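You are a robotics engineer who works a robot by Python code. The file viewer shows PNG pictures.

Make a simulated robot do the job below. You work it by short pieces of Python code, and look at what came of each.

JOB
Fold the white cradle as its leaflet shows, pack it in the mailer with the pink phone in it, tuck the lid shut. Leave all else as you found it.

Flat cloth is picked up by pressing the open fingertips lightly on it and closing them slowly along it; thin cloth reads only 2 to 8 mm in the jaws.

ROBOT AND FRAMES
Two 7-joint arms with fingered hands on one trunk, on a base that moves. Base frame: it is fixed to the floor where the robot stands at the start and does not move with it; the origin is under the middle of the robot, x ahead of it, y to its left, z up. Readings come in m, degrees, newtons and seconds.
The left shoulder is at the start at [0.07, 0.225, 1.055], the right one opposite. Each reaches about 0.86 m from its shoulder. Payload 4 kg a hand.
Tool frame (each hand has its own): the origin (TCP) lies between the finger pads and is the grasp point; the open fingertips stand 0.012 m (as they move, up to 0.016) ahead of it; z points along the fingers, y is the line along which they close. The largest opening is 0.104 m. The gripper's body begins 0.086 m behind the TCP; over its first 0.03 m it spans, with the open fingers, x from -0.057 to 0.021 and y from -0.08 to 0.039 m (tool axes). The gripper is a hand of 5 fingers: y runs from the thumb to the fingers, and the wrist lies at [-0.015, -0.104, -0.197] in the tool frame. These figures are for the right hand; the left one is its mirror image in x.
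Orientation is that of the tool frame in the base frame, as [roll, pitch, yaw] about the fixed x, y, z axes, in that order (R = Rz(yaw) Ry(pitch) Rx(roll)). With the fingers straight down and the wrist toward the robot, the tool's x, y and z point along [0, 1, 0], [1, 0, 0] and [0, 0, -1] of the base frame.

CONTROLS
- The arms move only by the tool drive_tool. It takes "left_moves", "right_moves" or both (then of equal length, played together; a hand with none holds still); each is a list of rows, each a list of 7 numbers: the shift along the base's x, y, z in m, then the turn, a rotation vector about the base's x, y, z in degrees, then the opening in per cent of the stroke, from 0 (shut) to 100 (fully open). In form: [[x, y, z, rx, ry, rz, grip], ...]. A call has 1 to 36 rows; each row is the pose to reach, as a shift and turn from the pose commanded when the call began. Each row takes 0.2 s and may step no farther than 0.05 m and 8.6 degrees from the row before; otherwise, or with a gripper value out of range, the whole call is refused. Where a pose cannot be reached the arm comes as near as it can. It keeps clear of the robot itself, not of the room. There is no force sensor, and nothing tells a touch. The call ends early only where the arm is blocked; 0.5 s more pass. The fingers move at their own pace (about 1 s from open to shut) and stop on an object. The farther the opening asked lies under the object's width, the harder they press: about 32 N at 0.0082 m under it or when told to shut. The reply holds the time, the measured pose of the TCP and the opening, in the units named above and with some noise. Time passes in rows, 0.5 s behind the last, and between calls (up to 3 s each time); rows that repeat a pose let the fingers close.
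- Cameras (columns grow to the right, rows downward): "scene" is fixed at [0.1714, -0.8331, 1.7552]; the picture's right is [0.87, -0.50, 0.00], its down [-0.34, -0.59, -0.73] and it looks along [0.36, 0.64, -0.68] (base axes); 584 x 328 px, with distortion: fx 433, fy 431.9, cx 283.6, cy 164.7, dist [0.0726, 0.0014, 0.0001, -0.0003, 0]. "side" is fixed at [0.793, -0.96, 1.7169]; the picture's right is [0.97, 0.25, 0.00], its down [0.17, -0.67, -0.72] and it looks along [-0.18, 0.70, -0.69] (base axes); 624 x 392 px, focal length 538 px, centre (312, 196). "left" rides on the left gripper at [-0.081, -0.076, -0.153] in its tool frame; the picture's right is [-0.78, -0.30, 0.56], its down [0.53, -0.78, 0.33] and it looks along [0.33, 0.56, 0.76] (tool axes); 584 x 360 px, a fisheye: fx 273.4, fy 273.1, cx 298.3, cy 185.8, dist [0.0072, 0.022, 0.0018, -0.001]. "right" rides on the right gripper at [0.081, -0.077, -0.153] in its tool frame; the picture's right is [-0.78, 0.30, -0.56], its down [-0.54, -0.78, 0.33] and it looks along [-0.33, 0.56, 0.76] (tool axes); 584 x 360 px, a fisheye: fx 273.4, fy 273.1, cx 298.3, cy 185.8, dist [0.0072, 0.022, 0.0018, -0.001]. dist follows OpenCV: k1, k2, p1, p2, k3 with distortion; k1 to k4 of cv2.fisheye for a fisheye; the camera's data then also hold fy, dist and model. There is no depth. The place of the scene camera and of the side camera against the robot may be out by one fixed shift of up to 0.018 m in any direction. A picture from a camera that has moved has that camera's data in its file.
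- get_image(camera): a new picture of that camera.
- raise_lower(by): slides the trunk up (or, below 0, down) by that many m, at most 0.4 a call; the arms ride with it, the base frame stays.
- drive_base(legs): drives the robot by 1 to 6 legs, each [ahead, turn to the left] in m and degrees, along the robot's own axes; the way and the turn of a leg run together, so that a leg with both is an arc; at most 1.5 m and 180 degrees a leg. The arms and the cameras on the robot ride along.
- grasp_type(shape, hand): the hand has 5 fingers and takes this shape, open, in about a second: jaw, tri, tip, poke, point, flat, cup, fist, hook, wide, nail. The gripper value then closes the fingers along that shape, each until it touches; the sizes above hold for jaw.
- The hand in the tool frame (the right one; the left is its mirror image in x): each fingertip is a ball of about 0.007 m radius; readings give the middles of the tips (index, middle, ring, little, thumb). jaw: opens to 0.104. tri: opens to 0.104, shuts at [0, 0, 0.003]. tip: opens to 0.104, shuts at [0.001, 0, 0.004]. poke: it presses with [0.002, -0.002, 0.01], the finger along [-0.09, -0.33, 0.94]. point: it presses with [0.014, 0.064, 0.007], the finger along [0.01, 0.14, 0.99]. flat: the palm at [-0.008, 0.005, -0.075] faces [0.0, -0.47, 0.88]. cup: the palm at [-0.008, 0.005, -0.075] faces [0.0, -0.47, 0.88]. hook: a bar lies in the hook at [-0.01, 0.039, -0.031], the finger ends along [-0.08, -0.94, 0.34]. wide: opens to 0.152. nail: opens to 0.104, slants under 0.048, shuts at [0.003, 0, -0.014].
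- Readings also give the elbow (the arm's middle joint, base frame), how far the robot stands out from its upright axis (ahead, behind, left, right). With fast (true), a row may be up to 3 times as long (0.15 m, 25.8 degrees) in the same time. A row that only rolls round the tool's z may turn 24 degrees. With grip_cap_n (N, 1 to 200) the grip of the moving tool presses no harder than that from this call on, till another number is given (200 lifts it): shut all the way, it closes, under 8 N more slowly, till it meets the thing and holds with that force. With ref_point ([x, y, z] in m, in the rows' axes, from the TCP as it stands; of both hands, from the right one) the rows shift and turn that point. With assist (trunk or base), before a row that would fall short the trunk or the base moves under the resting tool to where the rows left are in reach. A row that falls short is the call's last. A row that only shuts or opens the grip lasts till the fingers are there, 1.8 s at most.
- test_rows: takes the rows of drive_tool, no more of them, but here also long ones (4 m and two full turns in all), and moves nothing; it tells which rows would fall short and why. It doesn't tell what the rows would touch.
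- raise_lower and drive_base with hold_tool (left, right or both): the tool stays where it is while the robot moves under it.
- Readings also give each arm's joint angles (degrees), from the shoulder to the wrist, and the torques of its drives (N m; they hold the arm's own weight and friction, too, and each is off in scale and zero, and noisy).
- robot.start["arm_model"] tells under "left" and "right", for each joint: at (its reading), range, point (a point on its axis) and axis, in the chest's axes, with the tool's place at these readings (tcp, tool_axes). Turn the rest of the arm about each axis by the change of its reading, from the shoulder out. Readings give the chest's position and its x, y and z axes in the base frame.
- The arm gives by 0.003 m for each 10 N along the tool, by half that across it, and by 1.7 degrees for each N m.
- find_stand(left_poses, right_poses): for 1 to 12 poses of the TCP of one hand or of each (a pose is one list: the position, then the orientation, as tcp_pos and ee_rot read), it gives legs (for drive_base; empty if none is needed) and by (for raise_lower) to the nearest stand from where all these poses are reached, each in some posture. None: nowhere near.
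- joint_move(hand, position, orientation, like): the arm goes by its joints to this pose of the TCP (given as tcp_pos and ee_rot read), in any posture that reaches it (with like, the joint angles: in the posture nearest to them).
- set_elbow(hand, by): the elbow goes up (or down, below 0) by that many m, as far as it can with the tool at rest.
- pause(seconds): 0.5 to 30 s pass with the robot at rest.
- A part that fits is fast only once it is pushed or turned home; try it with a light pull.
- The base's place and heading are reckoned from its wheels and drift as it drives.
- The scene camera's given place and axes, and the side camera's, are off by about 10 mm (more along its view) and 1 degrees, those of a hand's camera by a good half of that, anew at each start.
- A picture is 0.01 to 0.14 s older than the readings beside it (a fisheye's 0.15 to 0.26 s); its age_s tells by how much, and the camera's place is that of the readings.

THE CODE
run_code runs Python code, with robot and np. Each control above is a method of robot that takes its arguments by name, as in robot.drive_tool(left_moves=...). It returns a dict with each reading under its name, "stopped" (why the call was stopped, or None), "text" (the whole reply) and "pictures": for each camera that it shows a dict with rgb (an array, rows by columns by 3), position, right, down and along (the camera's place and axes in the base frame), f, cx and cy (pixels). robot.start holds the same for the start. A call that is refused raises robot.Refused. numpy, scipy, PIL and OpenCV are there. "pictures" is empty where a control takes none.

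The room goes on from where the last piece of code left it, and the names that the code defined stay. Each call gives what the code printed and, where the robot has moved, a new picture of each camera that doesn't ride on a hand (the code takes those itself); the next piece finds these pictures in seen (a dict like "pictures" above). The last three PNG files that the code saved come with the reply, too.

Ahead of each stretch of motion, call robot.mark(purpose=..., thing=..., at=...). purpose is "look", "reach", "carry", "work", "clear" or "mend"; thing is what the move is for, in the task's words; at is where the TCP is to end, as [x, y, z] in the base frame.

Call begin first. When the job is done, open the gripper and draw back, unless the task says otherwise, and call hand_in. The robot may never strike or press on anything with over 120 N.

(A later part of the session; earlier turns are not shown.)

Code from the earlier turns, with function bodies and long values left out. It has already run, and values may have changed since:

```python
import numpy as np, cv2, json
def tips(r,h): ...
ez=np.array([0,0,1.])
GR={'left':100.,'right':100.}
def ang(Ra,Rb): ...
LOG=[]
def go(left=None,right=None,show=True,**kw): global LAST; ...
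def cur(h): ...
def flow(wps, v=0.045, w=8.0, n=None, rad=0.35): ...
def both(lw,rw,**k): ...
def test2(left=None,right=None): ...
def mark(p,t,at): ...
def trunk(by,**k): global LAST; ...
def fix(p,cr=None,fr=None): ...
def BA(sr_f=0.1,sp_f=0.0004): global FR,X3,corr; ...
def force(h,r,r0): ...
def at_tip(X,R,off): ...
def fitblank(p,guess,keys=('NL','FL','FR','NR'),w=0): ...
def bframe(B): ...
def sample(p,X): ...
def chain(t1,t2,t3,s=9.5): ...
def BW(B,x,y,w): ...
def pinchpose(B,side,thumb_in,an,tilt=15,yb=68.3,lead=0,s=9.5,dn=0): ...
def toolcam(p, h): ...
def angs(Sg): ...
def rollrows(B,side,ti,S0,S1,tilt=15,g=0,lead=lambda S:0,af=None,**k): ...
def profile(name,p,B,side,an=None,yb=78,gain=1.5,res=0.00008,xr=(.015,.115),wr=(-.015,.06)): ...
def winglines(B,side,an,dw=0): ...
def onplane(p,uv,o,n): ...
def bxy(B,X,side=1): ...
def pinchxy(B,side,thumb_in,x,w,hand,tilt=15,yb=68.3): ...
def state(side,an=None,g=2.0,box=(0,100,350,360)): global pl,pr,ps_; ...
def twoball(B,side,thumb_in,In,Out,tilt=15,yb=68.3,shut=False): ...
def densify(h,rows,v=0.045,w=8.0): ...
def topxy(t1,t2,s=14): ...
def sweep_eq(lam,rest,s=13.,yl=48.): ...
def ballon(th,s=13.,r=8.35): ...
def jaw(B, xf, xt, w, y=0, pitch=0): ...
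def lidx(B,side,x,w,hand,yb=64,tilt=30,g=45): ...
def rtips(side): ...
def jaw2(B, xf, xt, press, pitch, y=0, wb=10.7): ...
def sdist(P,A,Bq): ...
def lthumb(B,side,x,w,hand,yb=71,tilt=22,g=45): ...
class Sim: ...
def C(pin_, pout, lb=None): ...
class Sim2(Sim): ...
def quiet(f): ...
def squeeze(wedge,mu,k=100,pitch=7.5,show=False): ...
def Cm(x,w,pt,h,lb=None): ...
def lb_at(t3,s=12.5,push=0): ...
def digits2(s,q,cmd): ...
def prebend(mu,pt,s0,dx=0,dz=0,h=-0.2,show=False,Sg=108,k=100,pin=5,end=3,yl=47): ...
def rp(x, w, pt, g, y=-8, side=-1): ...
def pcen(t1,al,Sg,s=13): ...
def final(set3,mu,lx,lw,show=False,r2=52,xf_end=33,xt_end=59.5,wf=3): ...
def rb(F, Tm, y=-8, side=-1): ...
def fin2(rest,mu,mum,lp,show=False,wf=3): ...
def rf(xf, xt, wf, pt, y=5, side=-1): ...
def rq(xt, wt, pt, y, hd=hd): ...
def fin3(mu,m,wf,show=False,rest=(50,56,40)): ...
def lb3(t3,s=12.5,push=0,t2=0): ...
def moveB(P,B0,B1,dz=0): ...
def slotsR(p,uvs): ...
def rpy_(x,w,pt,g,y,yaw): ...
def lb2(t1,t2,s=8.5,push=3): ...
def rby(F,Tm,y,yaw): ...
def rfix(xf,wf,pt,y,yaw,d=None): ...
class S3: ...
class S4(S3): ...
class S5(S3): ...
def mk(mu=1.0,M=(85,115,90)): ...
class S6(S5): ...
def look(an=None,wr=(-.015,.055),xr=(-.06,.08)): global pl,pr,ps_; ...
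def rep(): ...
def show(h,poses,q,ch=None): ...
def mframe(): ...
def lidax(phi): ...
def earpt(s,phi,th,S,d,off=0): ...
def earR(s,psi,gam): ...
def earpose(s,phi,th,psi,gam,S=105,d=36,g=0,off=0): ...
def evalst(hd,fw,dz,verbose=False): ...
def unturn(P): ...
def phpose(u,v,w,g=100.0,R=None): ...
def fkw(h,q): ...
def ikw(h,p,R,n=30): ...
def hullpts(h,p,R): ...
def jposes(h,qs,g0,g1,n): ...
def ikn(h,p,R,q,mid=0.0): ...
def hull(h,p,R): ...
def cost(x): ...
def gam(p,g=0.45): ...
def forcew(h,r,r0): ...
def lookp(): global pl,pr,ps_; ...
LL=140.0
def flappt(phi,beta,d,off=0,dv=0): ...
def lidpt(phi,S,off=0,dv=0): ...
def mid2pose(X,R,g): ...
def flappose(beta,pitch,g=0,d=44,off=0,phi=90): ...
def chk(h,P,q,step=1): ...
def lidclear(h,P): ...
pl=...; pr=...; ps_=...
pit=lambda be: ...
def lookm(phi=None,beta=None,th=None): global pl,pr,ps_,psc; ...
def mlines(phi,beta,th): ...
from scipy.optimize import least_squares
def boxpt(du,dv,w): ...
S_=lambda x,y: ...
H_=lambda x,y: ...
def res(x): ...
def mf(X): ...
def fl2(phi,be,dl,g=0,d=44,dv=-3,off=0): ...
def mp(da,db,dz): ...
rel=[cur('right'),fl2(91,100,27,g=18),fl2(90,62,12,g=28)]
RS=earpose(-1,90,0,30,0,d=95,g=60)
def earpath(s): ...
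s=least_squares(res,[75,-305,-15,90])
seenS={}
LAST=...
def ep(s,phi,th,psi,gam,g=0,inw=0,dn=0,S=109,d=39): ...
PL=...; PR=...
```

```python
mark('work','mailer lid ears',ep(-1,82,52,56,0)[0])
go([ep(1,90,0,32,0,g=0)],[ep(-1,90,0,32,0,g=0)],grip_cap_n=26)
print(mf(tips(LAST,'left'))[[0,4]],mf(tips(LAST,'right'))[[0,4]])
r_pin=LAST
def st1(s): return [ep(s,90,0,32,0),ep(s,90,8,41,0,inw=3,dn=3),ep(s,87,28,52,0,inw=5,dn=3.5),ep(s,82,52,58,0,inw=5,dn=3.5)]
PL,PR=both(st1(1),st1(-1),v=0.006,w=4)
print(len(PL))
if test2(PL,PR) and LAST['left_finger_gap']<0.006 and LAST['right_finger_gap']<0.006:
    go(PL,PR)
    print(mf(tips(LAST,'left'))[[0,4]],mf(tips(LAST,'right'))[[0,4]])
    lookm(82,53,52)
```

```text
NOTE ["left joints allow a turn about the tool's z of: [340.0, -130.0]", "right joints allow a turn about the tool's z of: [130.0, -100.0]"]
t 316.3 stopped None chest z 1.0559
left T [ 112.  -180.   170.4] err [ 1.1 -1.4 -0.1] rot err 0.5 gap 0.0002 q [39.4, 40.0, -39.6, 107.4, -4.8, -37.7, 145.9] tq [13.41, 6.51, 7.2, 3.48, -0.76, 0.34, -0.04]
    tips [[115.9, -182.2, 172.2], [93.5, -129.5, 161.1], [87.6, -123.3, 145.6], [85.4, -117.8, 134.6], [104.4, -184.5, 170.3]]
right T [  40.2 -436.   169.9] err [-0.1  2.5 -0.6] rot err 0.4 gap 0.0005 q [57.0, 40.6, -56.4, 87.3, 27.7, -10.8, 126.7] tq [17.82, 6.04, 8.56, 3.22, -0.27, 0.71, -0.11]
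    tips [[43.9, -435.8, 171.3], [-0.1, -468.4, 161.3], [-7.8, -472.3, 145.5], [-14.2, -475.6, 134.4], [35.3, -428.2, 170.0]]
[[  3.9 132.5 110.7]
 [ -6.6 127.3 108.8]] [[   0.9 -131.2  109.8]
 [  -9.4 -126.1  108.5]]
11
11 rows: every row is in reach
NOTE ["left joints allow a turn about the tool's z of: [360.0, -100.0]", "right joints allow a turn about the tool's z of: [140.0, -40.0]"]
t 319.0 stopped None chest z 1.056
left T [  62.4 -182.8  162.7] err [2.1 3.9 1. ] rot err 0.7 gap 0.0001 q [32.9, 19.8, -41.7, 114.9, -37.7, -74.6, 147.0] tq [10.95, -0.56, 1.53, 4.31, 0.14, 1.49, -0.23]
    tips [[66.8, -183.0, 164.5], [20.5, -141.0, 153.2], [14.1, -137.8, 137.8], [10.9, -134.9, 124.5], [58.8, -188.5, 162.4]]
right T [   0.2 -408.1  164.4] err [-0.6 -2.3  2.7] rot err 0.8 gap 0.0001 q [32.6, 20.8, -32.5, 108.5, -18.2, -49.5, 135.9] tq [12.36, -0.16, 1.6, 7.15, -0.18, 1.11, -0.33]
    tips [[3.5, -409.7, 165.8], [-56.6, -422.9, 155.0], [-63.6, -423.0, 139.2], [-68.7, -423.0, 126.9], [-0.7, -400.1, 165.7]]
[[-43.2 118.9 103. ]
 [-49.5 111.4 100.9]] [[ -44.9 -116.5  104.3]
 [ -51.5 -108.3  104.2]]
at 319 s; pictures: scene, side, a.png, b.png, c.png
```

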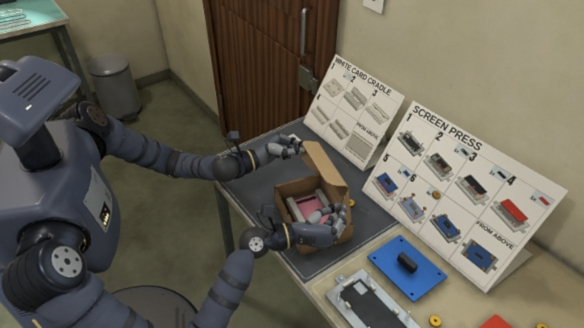

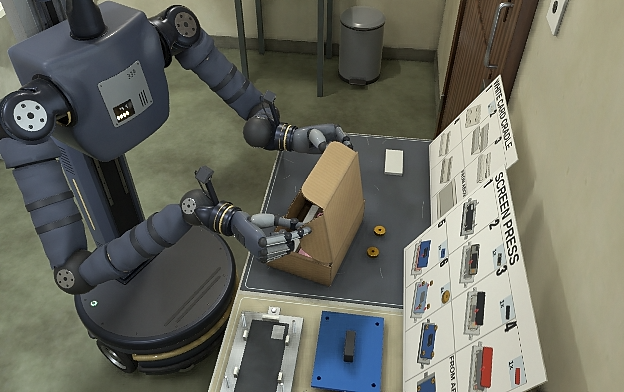

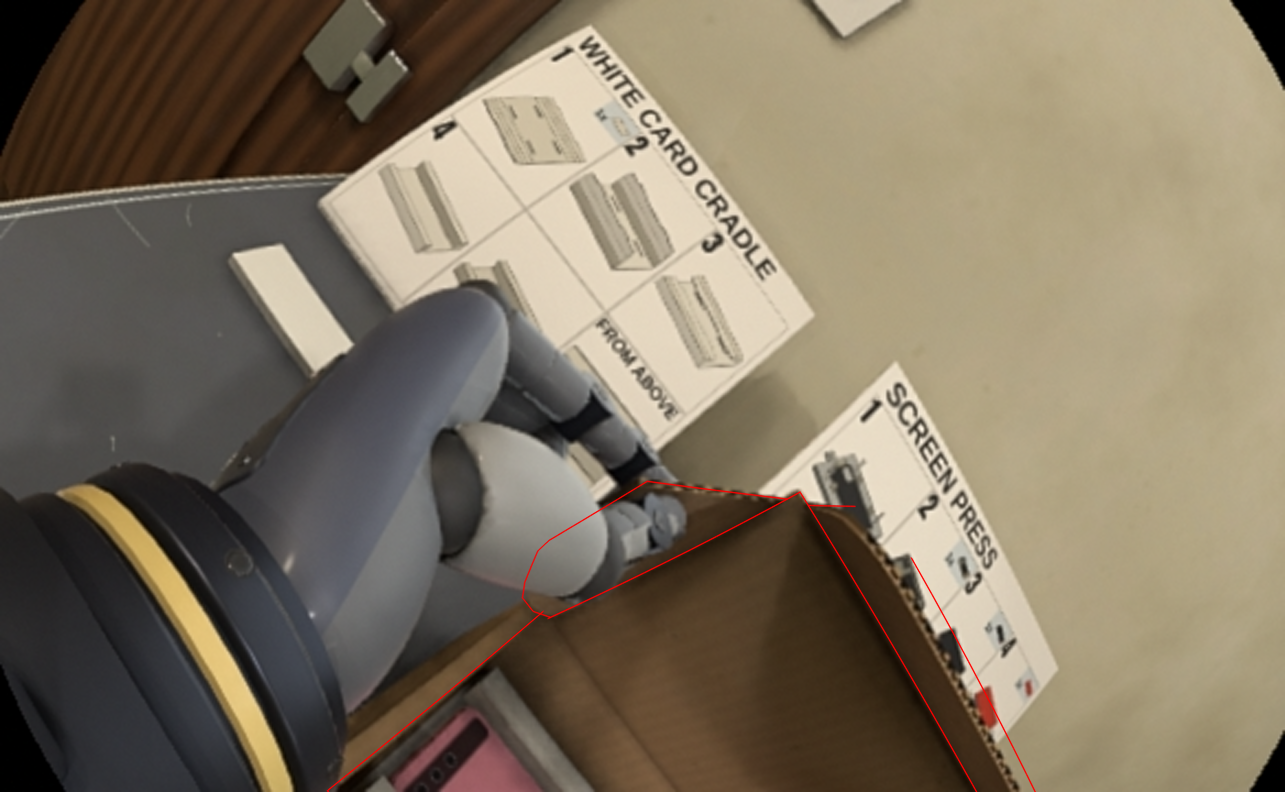

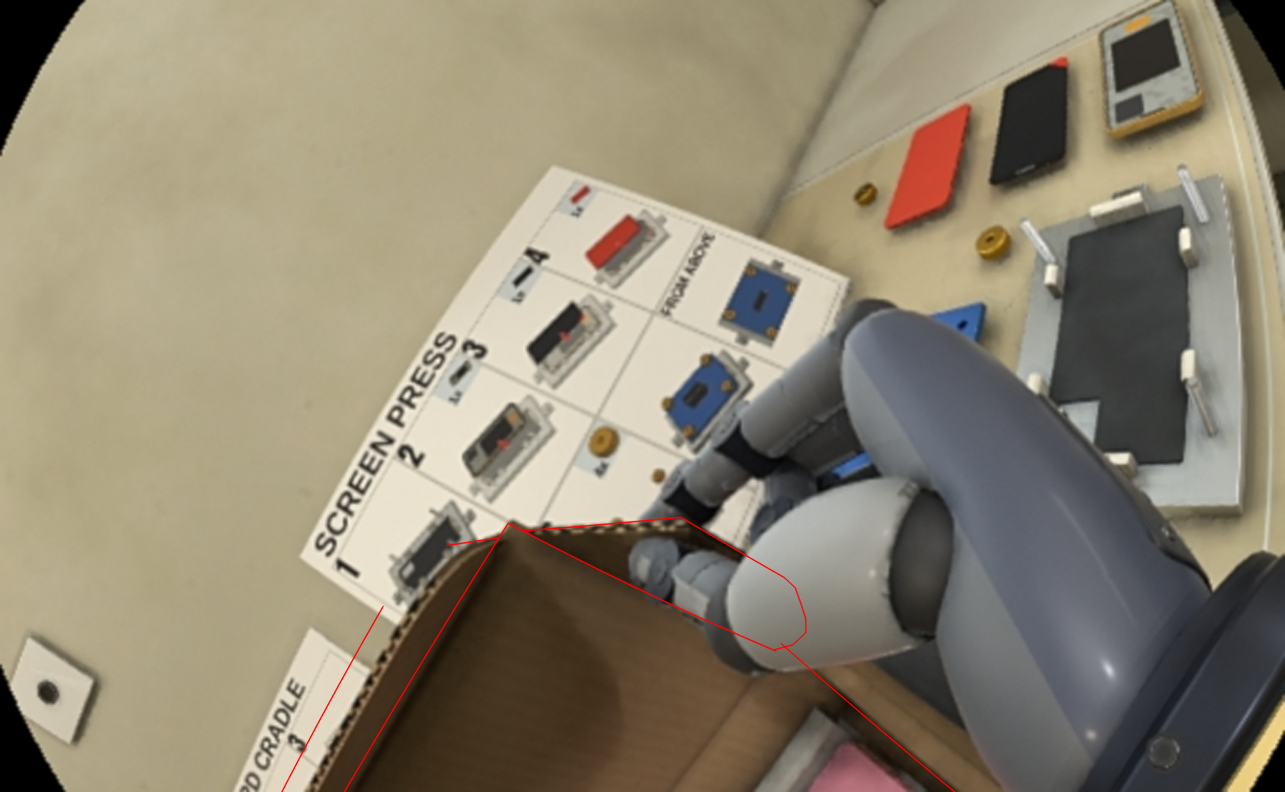

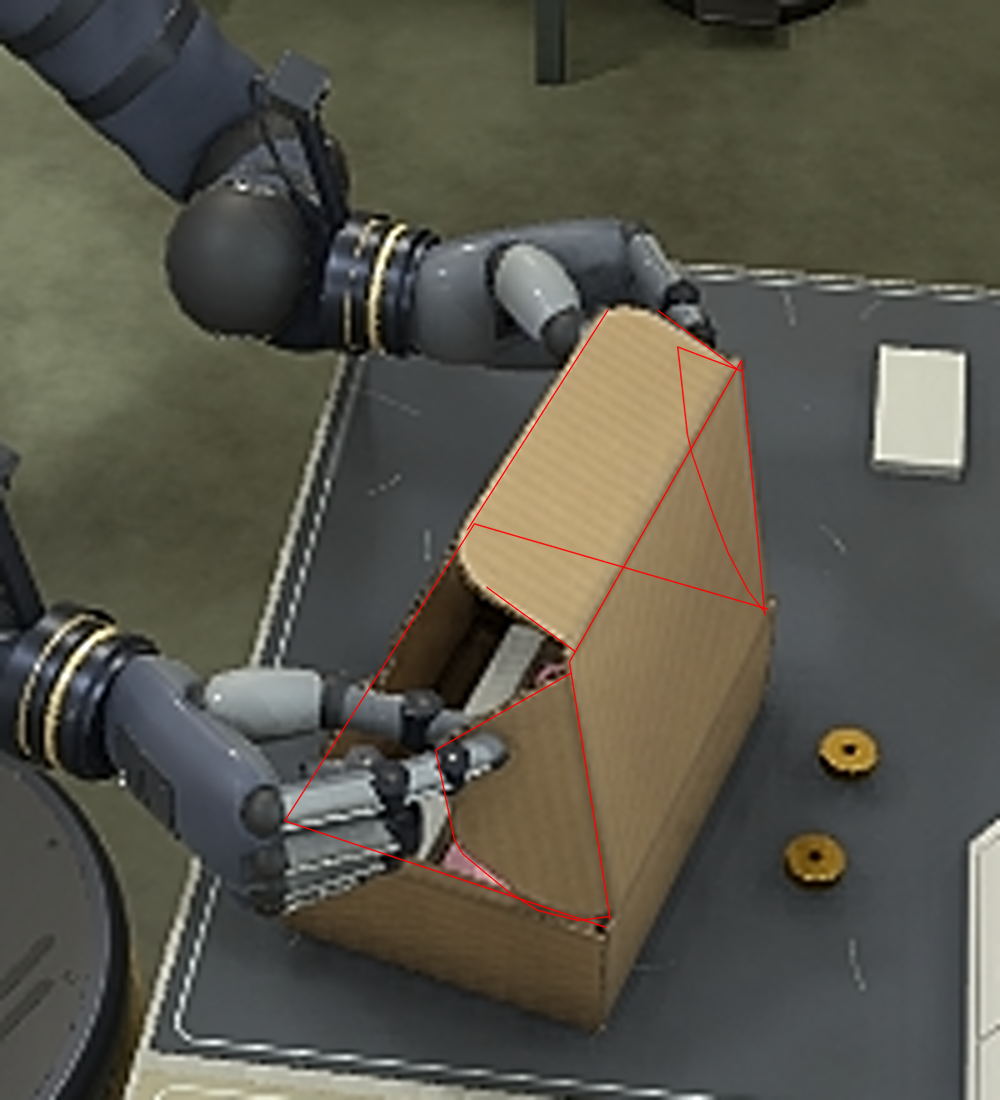

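```python
def st2(s): return [ep(s,82,52,58,0,inw=5,dn=3.5),ep(s,78,78,63,1,inw=5,dn=3),ep(s,74,101,64,3,inw=5.5,dn=2.5)]
def st3(s): return [st2(s)[-1]]+[ep(s,ph,99,63,np.interp(ph,[47,74],[10,3]),inw=5,dn=np.interp(ph,[47,74],[1.5,2.5])) for ph in (67,60,53,47)]
PL,PR=both(st2(1),st2(-1),v=0.007,w=4)
QL,QR=both(st3(1),st3(-1),v=0.008,w=4)
print(len(PL),len(QL))
if test2(PL+QL,PR+QR):
    mark('work','mailer lid ears',PR[-1][0])
    go(PL,PR,grip_cap_n=16)
    print(mf(tips(LAST,'left'))[[0,4]],mf(tips(LAST,'right'))[[0,4]])
    lookm(74,55,100)
```

```text
7 8
15 rows: every row is in reach
NOTE ["left joints allow a turn about the tool's z of: [360.0, -60.0]", "right joints allow a turn about the tool's z of: [90.0, -240.0]"]
t 320.9 stopped None chest z 1.0566
left T [  33.5 -205.5  155.4] err [2.4 6.7 2. ] rot err 1.6 gap 0.0001 q [33.5, 10.8, -45.9, 112.6, -46.3, -85.9, 144.6] tq [10.2, -5.95, -1.67, 4.6, 1.55, 2.77, -0.36]
    tips [[39.6, -204.6, 157.4], [-13.5, -168.9, 148.6], [-20.9, -166.2, 133.7], [-25.0, -163.4, 120.6], [29.5, -213.9, 156.1]]
right T [ -14.9 -378.2  156.5] err [-3.4 -9.1  3.1] rot err 2.0 gap 0.0004 q [30.4, 13.7, -35.4, 112.5, -28.8, -62.7, 135.5] tq [10.86, -6.39, -4.25, 8.66, 1.82, 2.99, -0.51]
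    tips [[-10.2, -383.1, 157.9], [-72.4, -384.7, 149.4], [-81.0, -384.8, 134.1], [-86.5, -384.0, 122.0], [-13.8, -369.9, 157.6]]
[[-63.9  90.9  95.9]
 [-71.1  79.2  94.6]] [[-65.1 -94.4  96.4]
 [-72.  -82.6  96.1]]
at 321 s; pictures: scene, side, a.png, b.png, c.png
```

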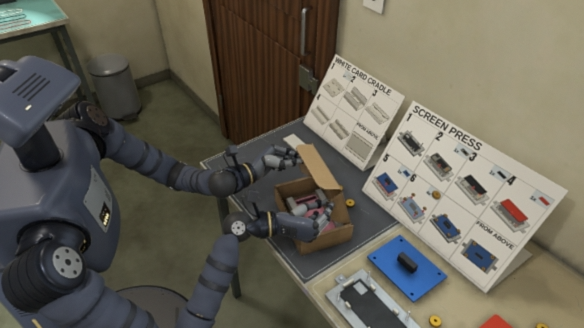

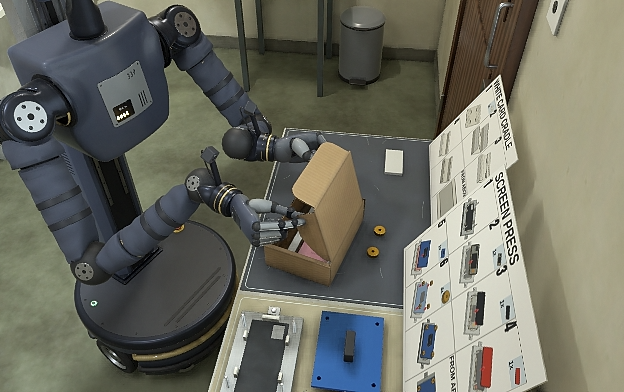

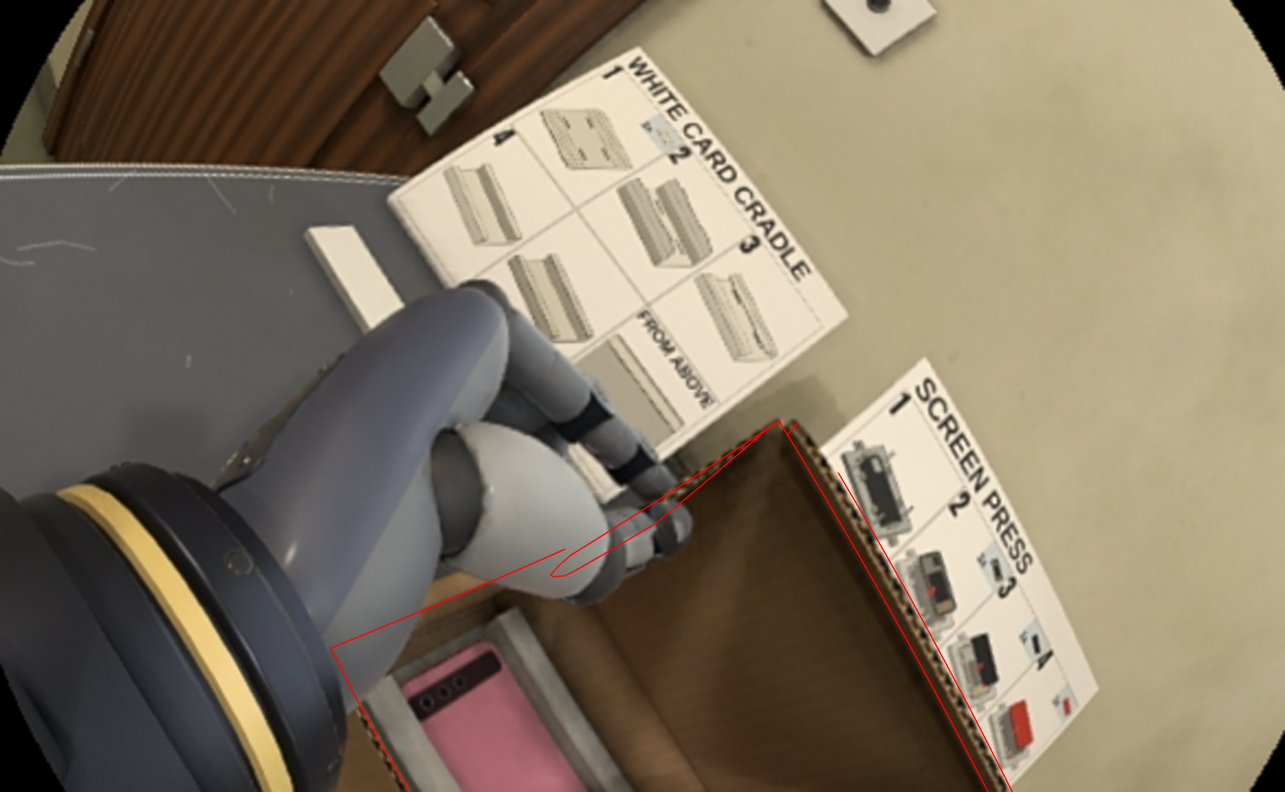

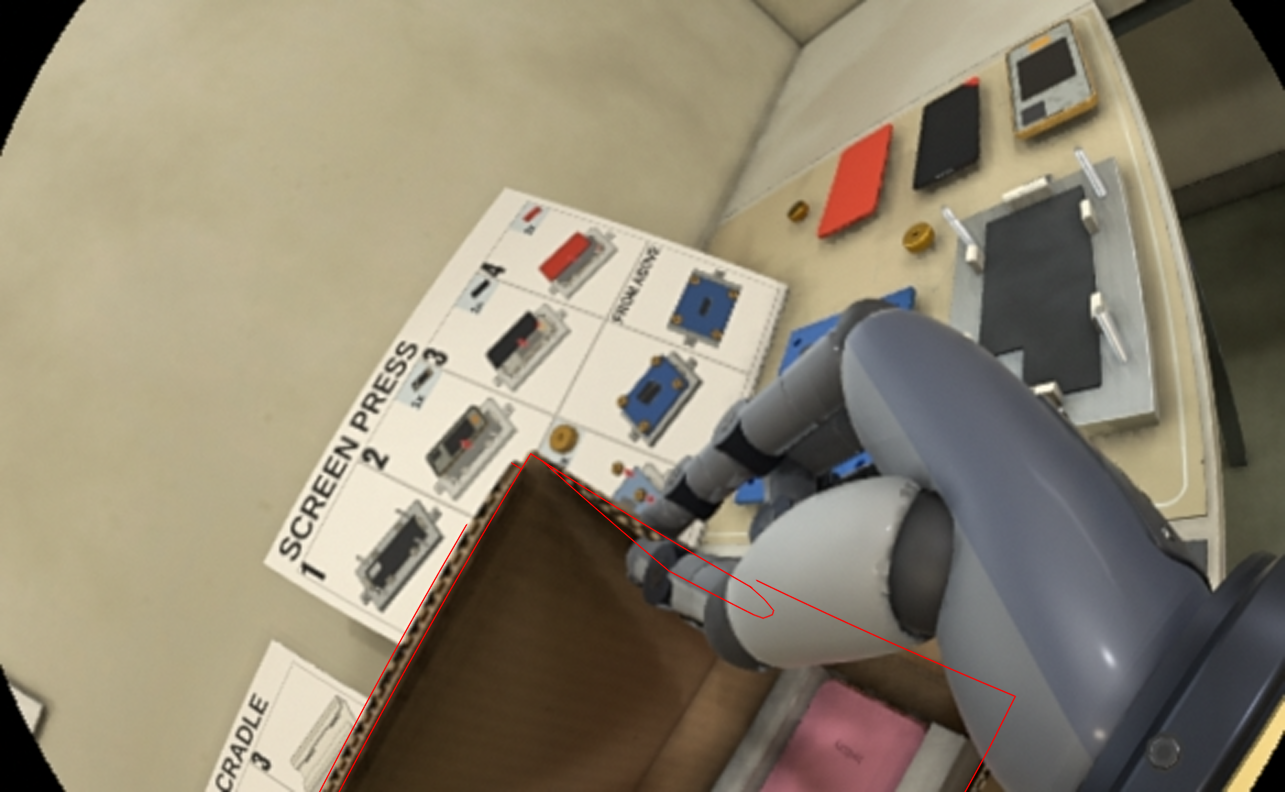

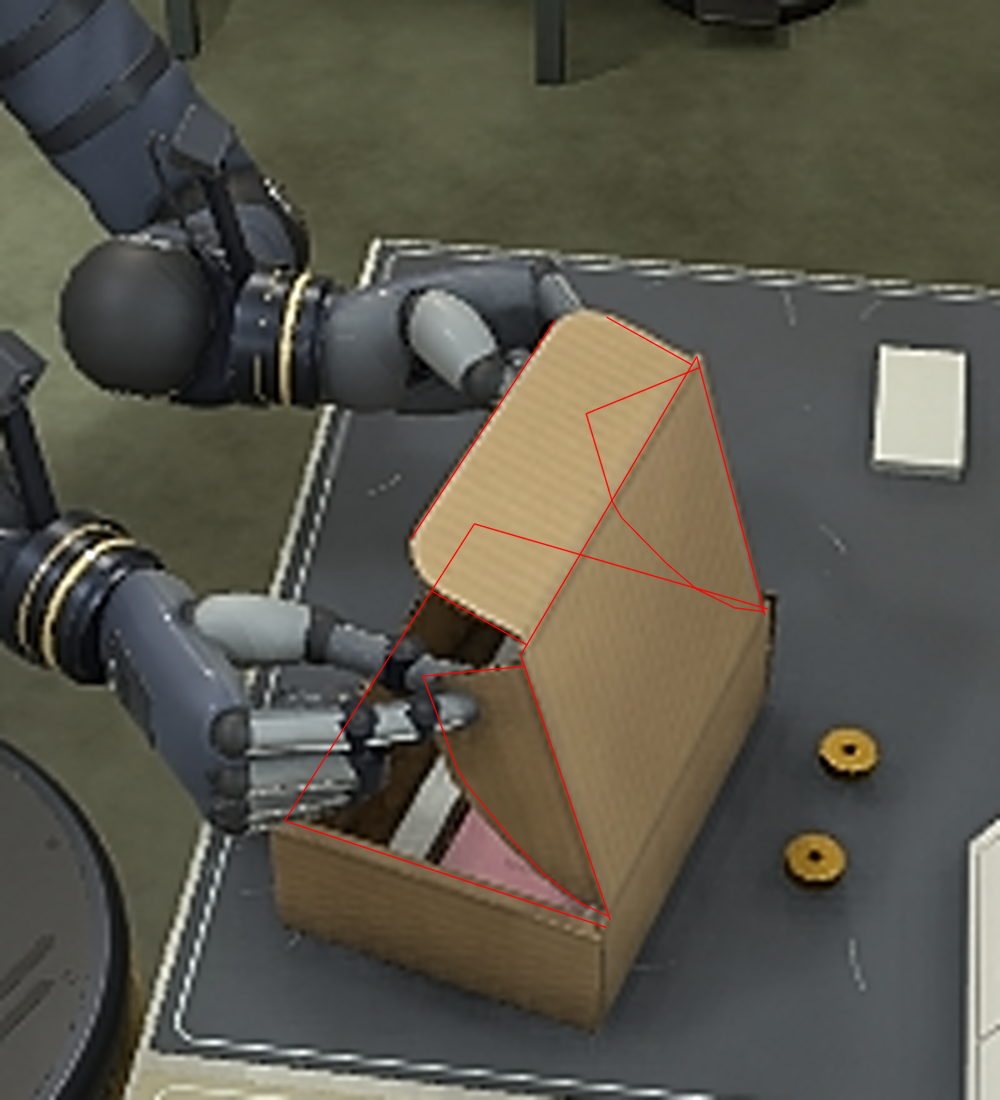

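```python
def st3(s): return [st2(s)[-1]]+[ep(s,ph,100,64,np.interp(ph,[47,74],[10,3]),inw=5.5,dn=np.interp(ph,[47,74],[1.5,2.5])) for ph in (67,60,53,47)]
QL,QR=both(st3(1),st3(-1),v=0.008,w=4)
mark('work','mailer lid',QR[-1][0])
go(QL,QR)
print(mf(tips(LAST,'left')),mf(tips(LAST,'right')))
lookm(47,55,98)
```

```text
NOTE ["left joints allow a turn about the tool's z of: [220.0, -50.0]", "right joints allow a turn about the tool's z of: [80.0, -230.0]"]
t 323.1 stopped None chest z 1.057
left T [  -1.8 -197.4  116.1] err [1.1 4.9 2. ] rot err 1.1 gap 0.0001 q [28.5, 10.1, -47.2, 117.5, -45.1, -91.4, 142.0] tq [8.73, -4.31, -0.44, 4.36, 0.78, 1.69, -0.24]
    tips [[4.7, -195.5, 117.1], [-48.9, -160.3, 116.1], [-58.0, -157.1, 102.2], [-63.7, -154.0, 89.8], [-6.5, -207.7, 115.8]]
right T [ -47.2 -366.7  116.7] err [-1.2 -6.3  2.6] rot err 1.4 gap 0.0004 q [25.2, 16.0, -36.2, 118.8, -25.6, -68.3, 133.0] tq [9.43, -2.16, -1.2, 6.63, 1.24, 1.62, -0.45]
    tips [[-42.4, -371.6, 117.3], [-105.1, -373.7, 115.8], [-115.4, -373.4, 101.5], [-122.2, -372.2, 90.2], [-46.7, -356.5, 115.9]]
[[ -99.9   90.4   55.6]
 [-160.9  110.4   54.6]
 [-170.5  111.    40.7]
 [-176.8  112.6   28.3]
 [-107.5   75.7   54.3]] [[ -99.1  -91.8   55.8]
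 [-159.1 -110.3   54.3]
 [-169.1 -112.7   40. ]
 [-176.  -113.4   28.7]
 [-107.3  -78.4   54.4]]
at 323 s; pictures: scene, side, a.png, b.png, c.png
```

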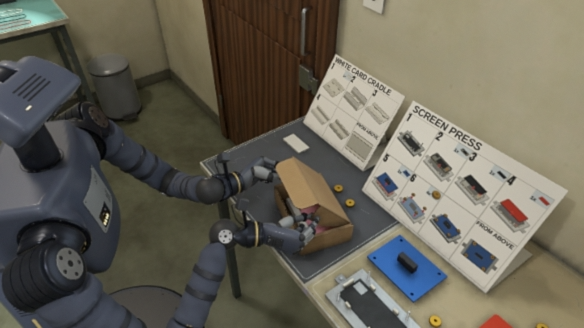

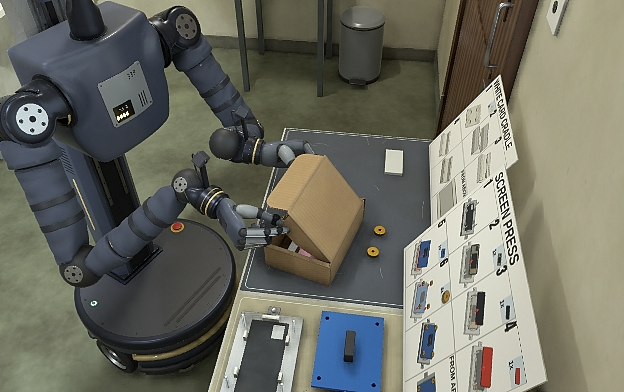

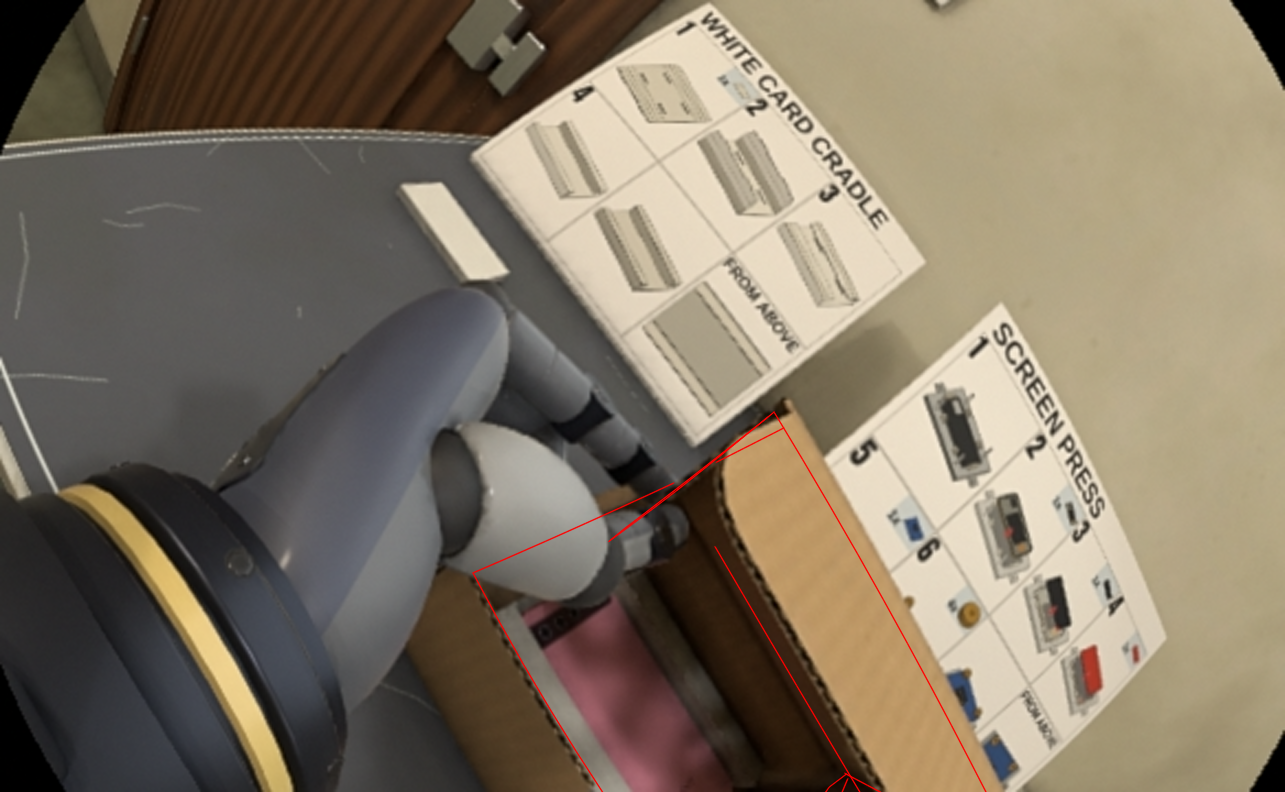

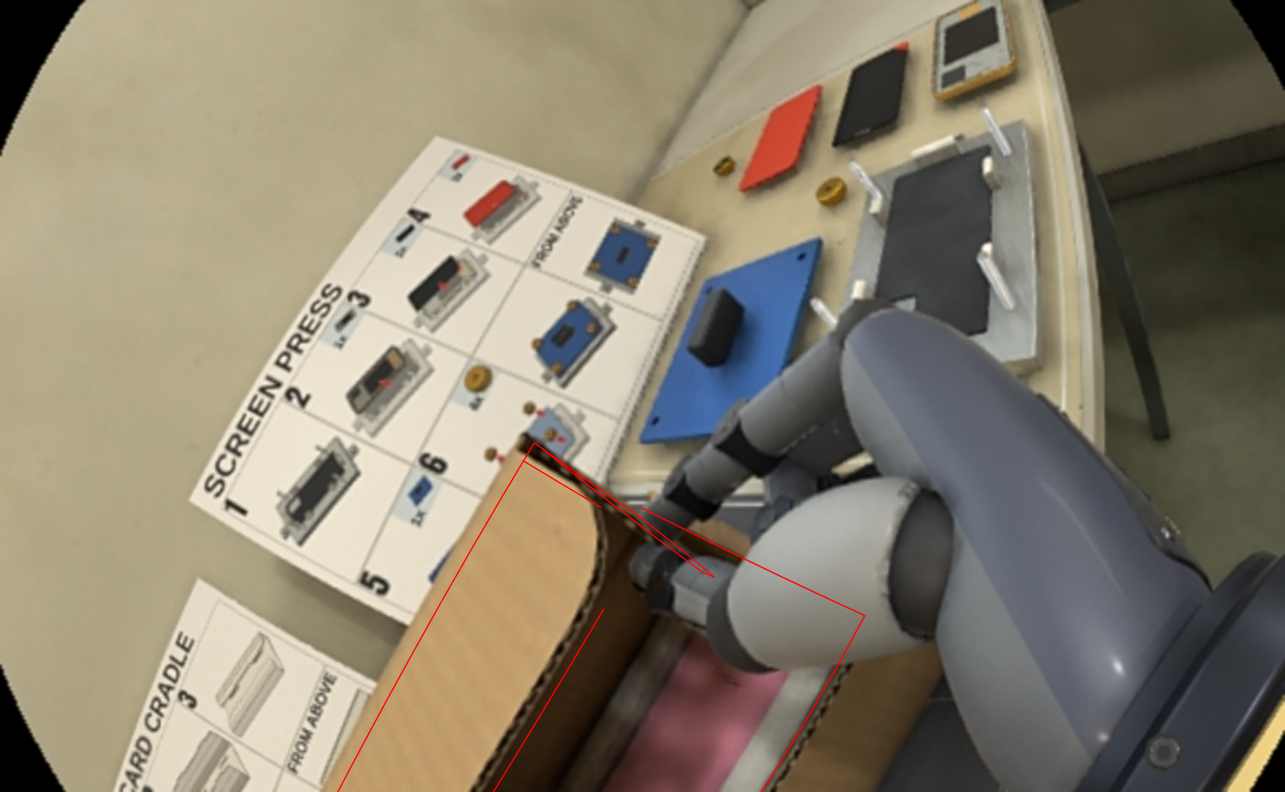

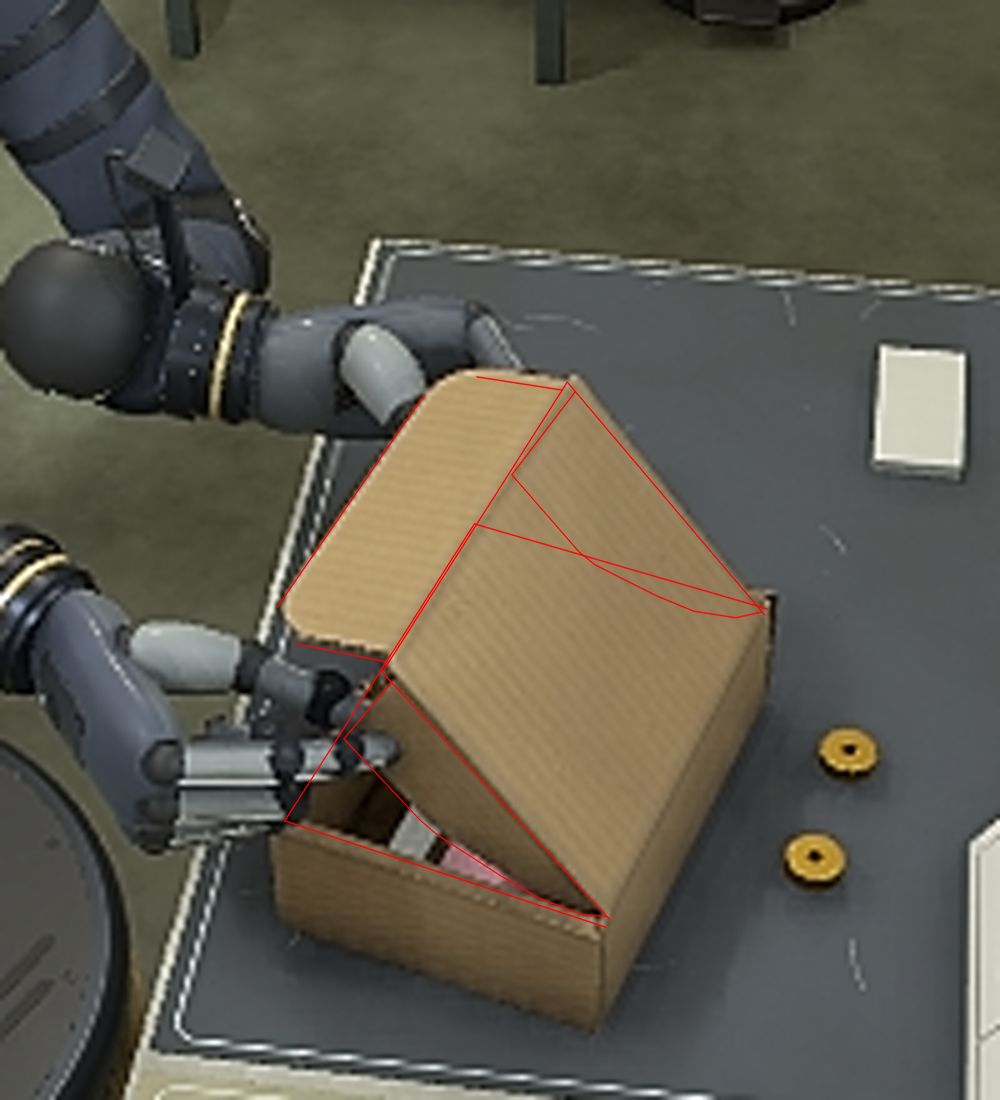

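```python
def st4(s): return [cur('left' if s>0 else 'right'),ep(s,42,99,63,8,inw=5,dn=1.5),ep(s,36.5,97,62,6,inw=4.5,dn=1.5),ep(s,36,88,62,6,inw=0.5,dn=1.5)]
QL,QR=both(st4(1),st4(-1),v=0.006,w=4)
print(len(QL))
if test2(QL,QR):
    mark('work','mailer lid',QR[-1][0])
    go(QL,QR,grip_cap_n=11)
    print(mf(tips(LAST,'left')),mf(tips(LAST,'right')))
    lookm(37,55,88)
```

```text
7
7 rows: every row is in reach
NOTE ["left joints allow a turn about the tool's z of: [360.0, -70.0]", "right joints allow a turn about the tool's z of: [120.0, -240.0]"]
t 325.0 stopped None chest z 1.0559
left T [  -6.4 -185.2   94.1] err [1.4 2.  1.2] rot err 0.5 gap 0.0012 q [24.2, 15.7, -49.1, 118.7, -47.7, -85.1, 148.9] tq [9.11, -0.26, 2.17, 4.95, -0.03, 0.97, -0.23]
    tips [[-0.3, -185.4, 99.1], [-51.7, -146.1, 90.2], [-59.8, -142.9, 75.7], [-64.5, -139.8, 62.9], [-10.7, -195.0, 96.3]]
right T [ -57.2 -373.1   92.8] err [ 0.5 -2.1 -0.1] rot err 0.7 gap 0.0002 q [19.4, 19.7, -35.0, 118.5, -28.4, -58.1, 137.6] tq [11.44, 0.25, 2.33, 8.13, -0.46, 1.47, -0.26]
    tips [[-51.3, -375.3, 102.9], [-114.6, -382.7, 88.7], [-124.1, -383.0, 73.9], [-130.3, -382.3, 62.2], [-55.5, -362.3, 98.1]]
[[-107.4   98.9   37.6]
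 [-167.3  123.4   28.7]
 [-175.9  124.3   14.2]
 [-181.3  126.     1.4]
 [-114.9   87.    34.8]] [[-106.7  -97.7   41.4]
 [-166.  -121.5   27.2]
 [-175.  -124.2   12.4]
 [-181.2 -125.2    0.7]
 [-114.2  -86.3   36.6]]
at 325 s; pictures: scene, side, a.png, b.png, c.png
```

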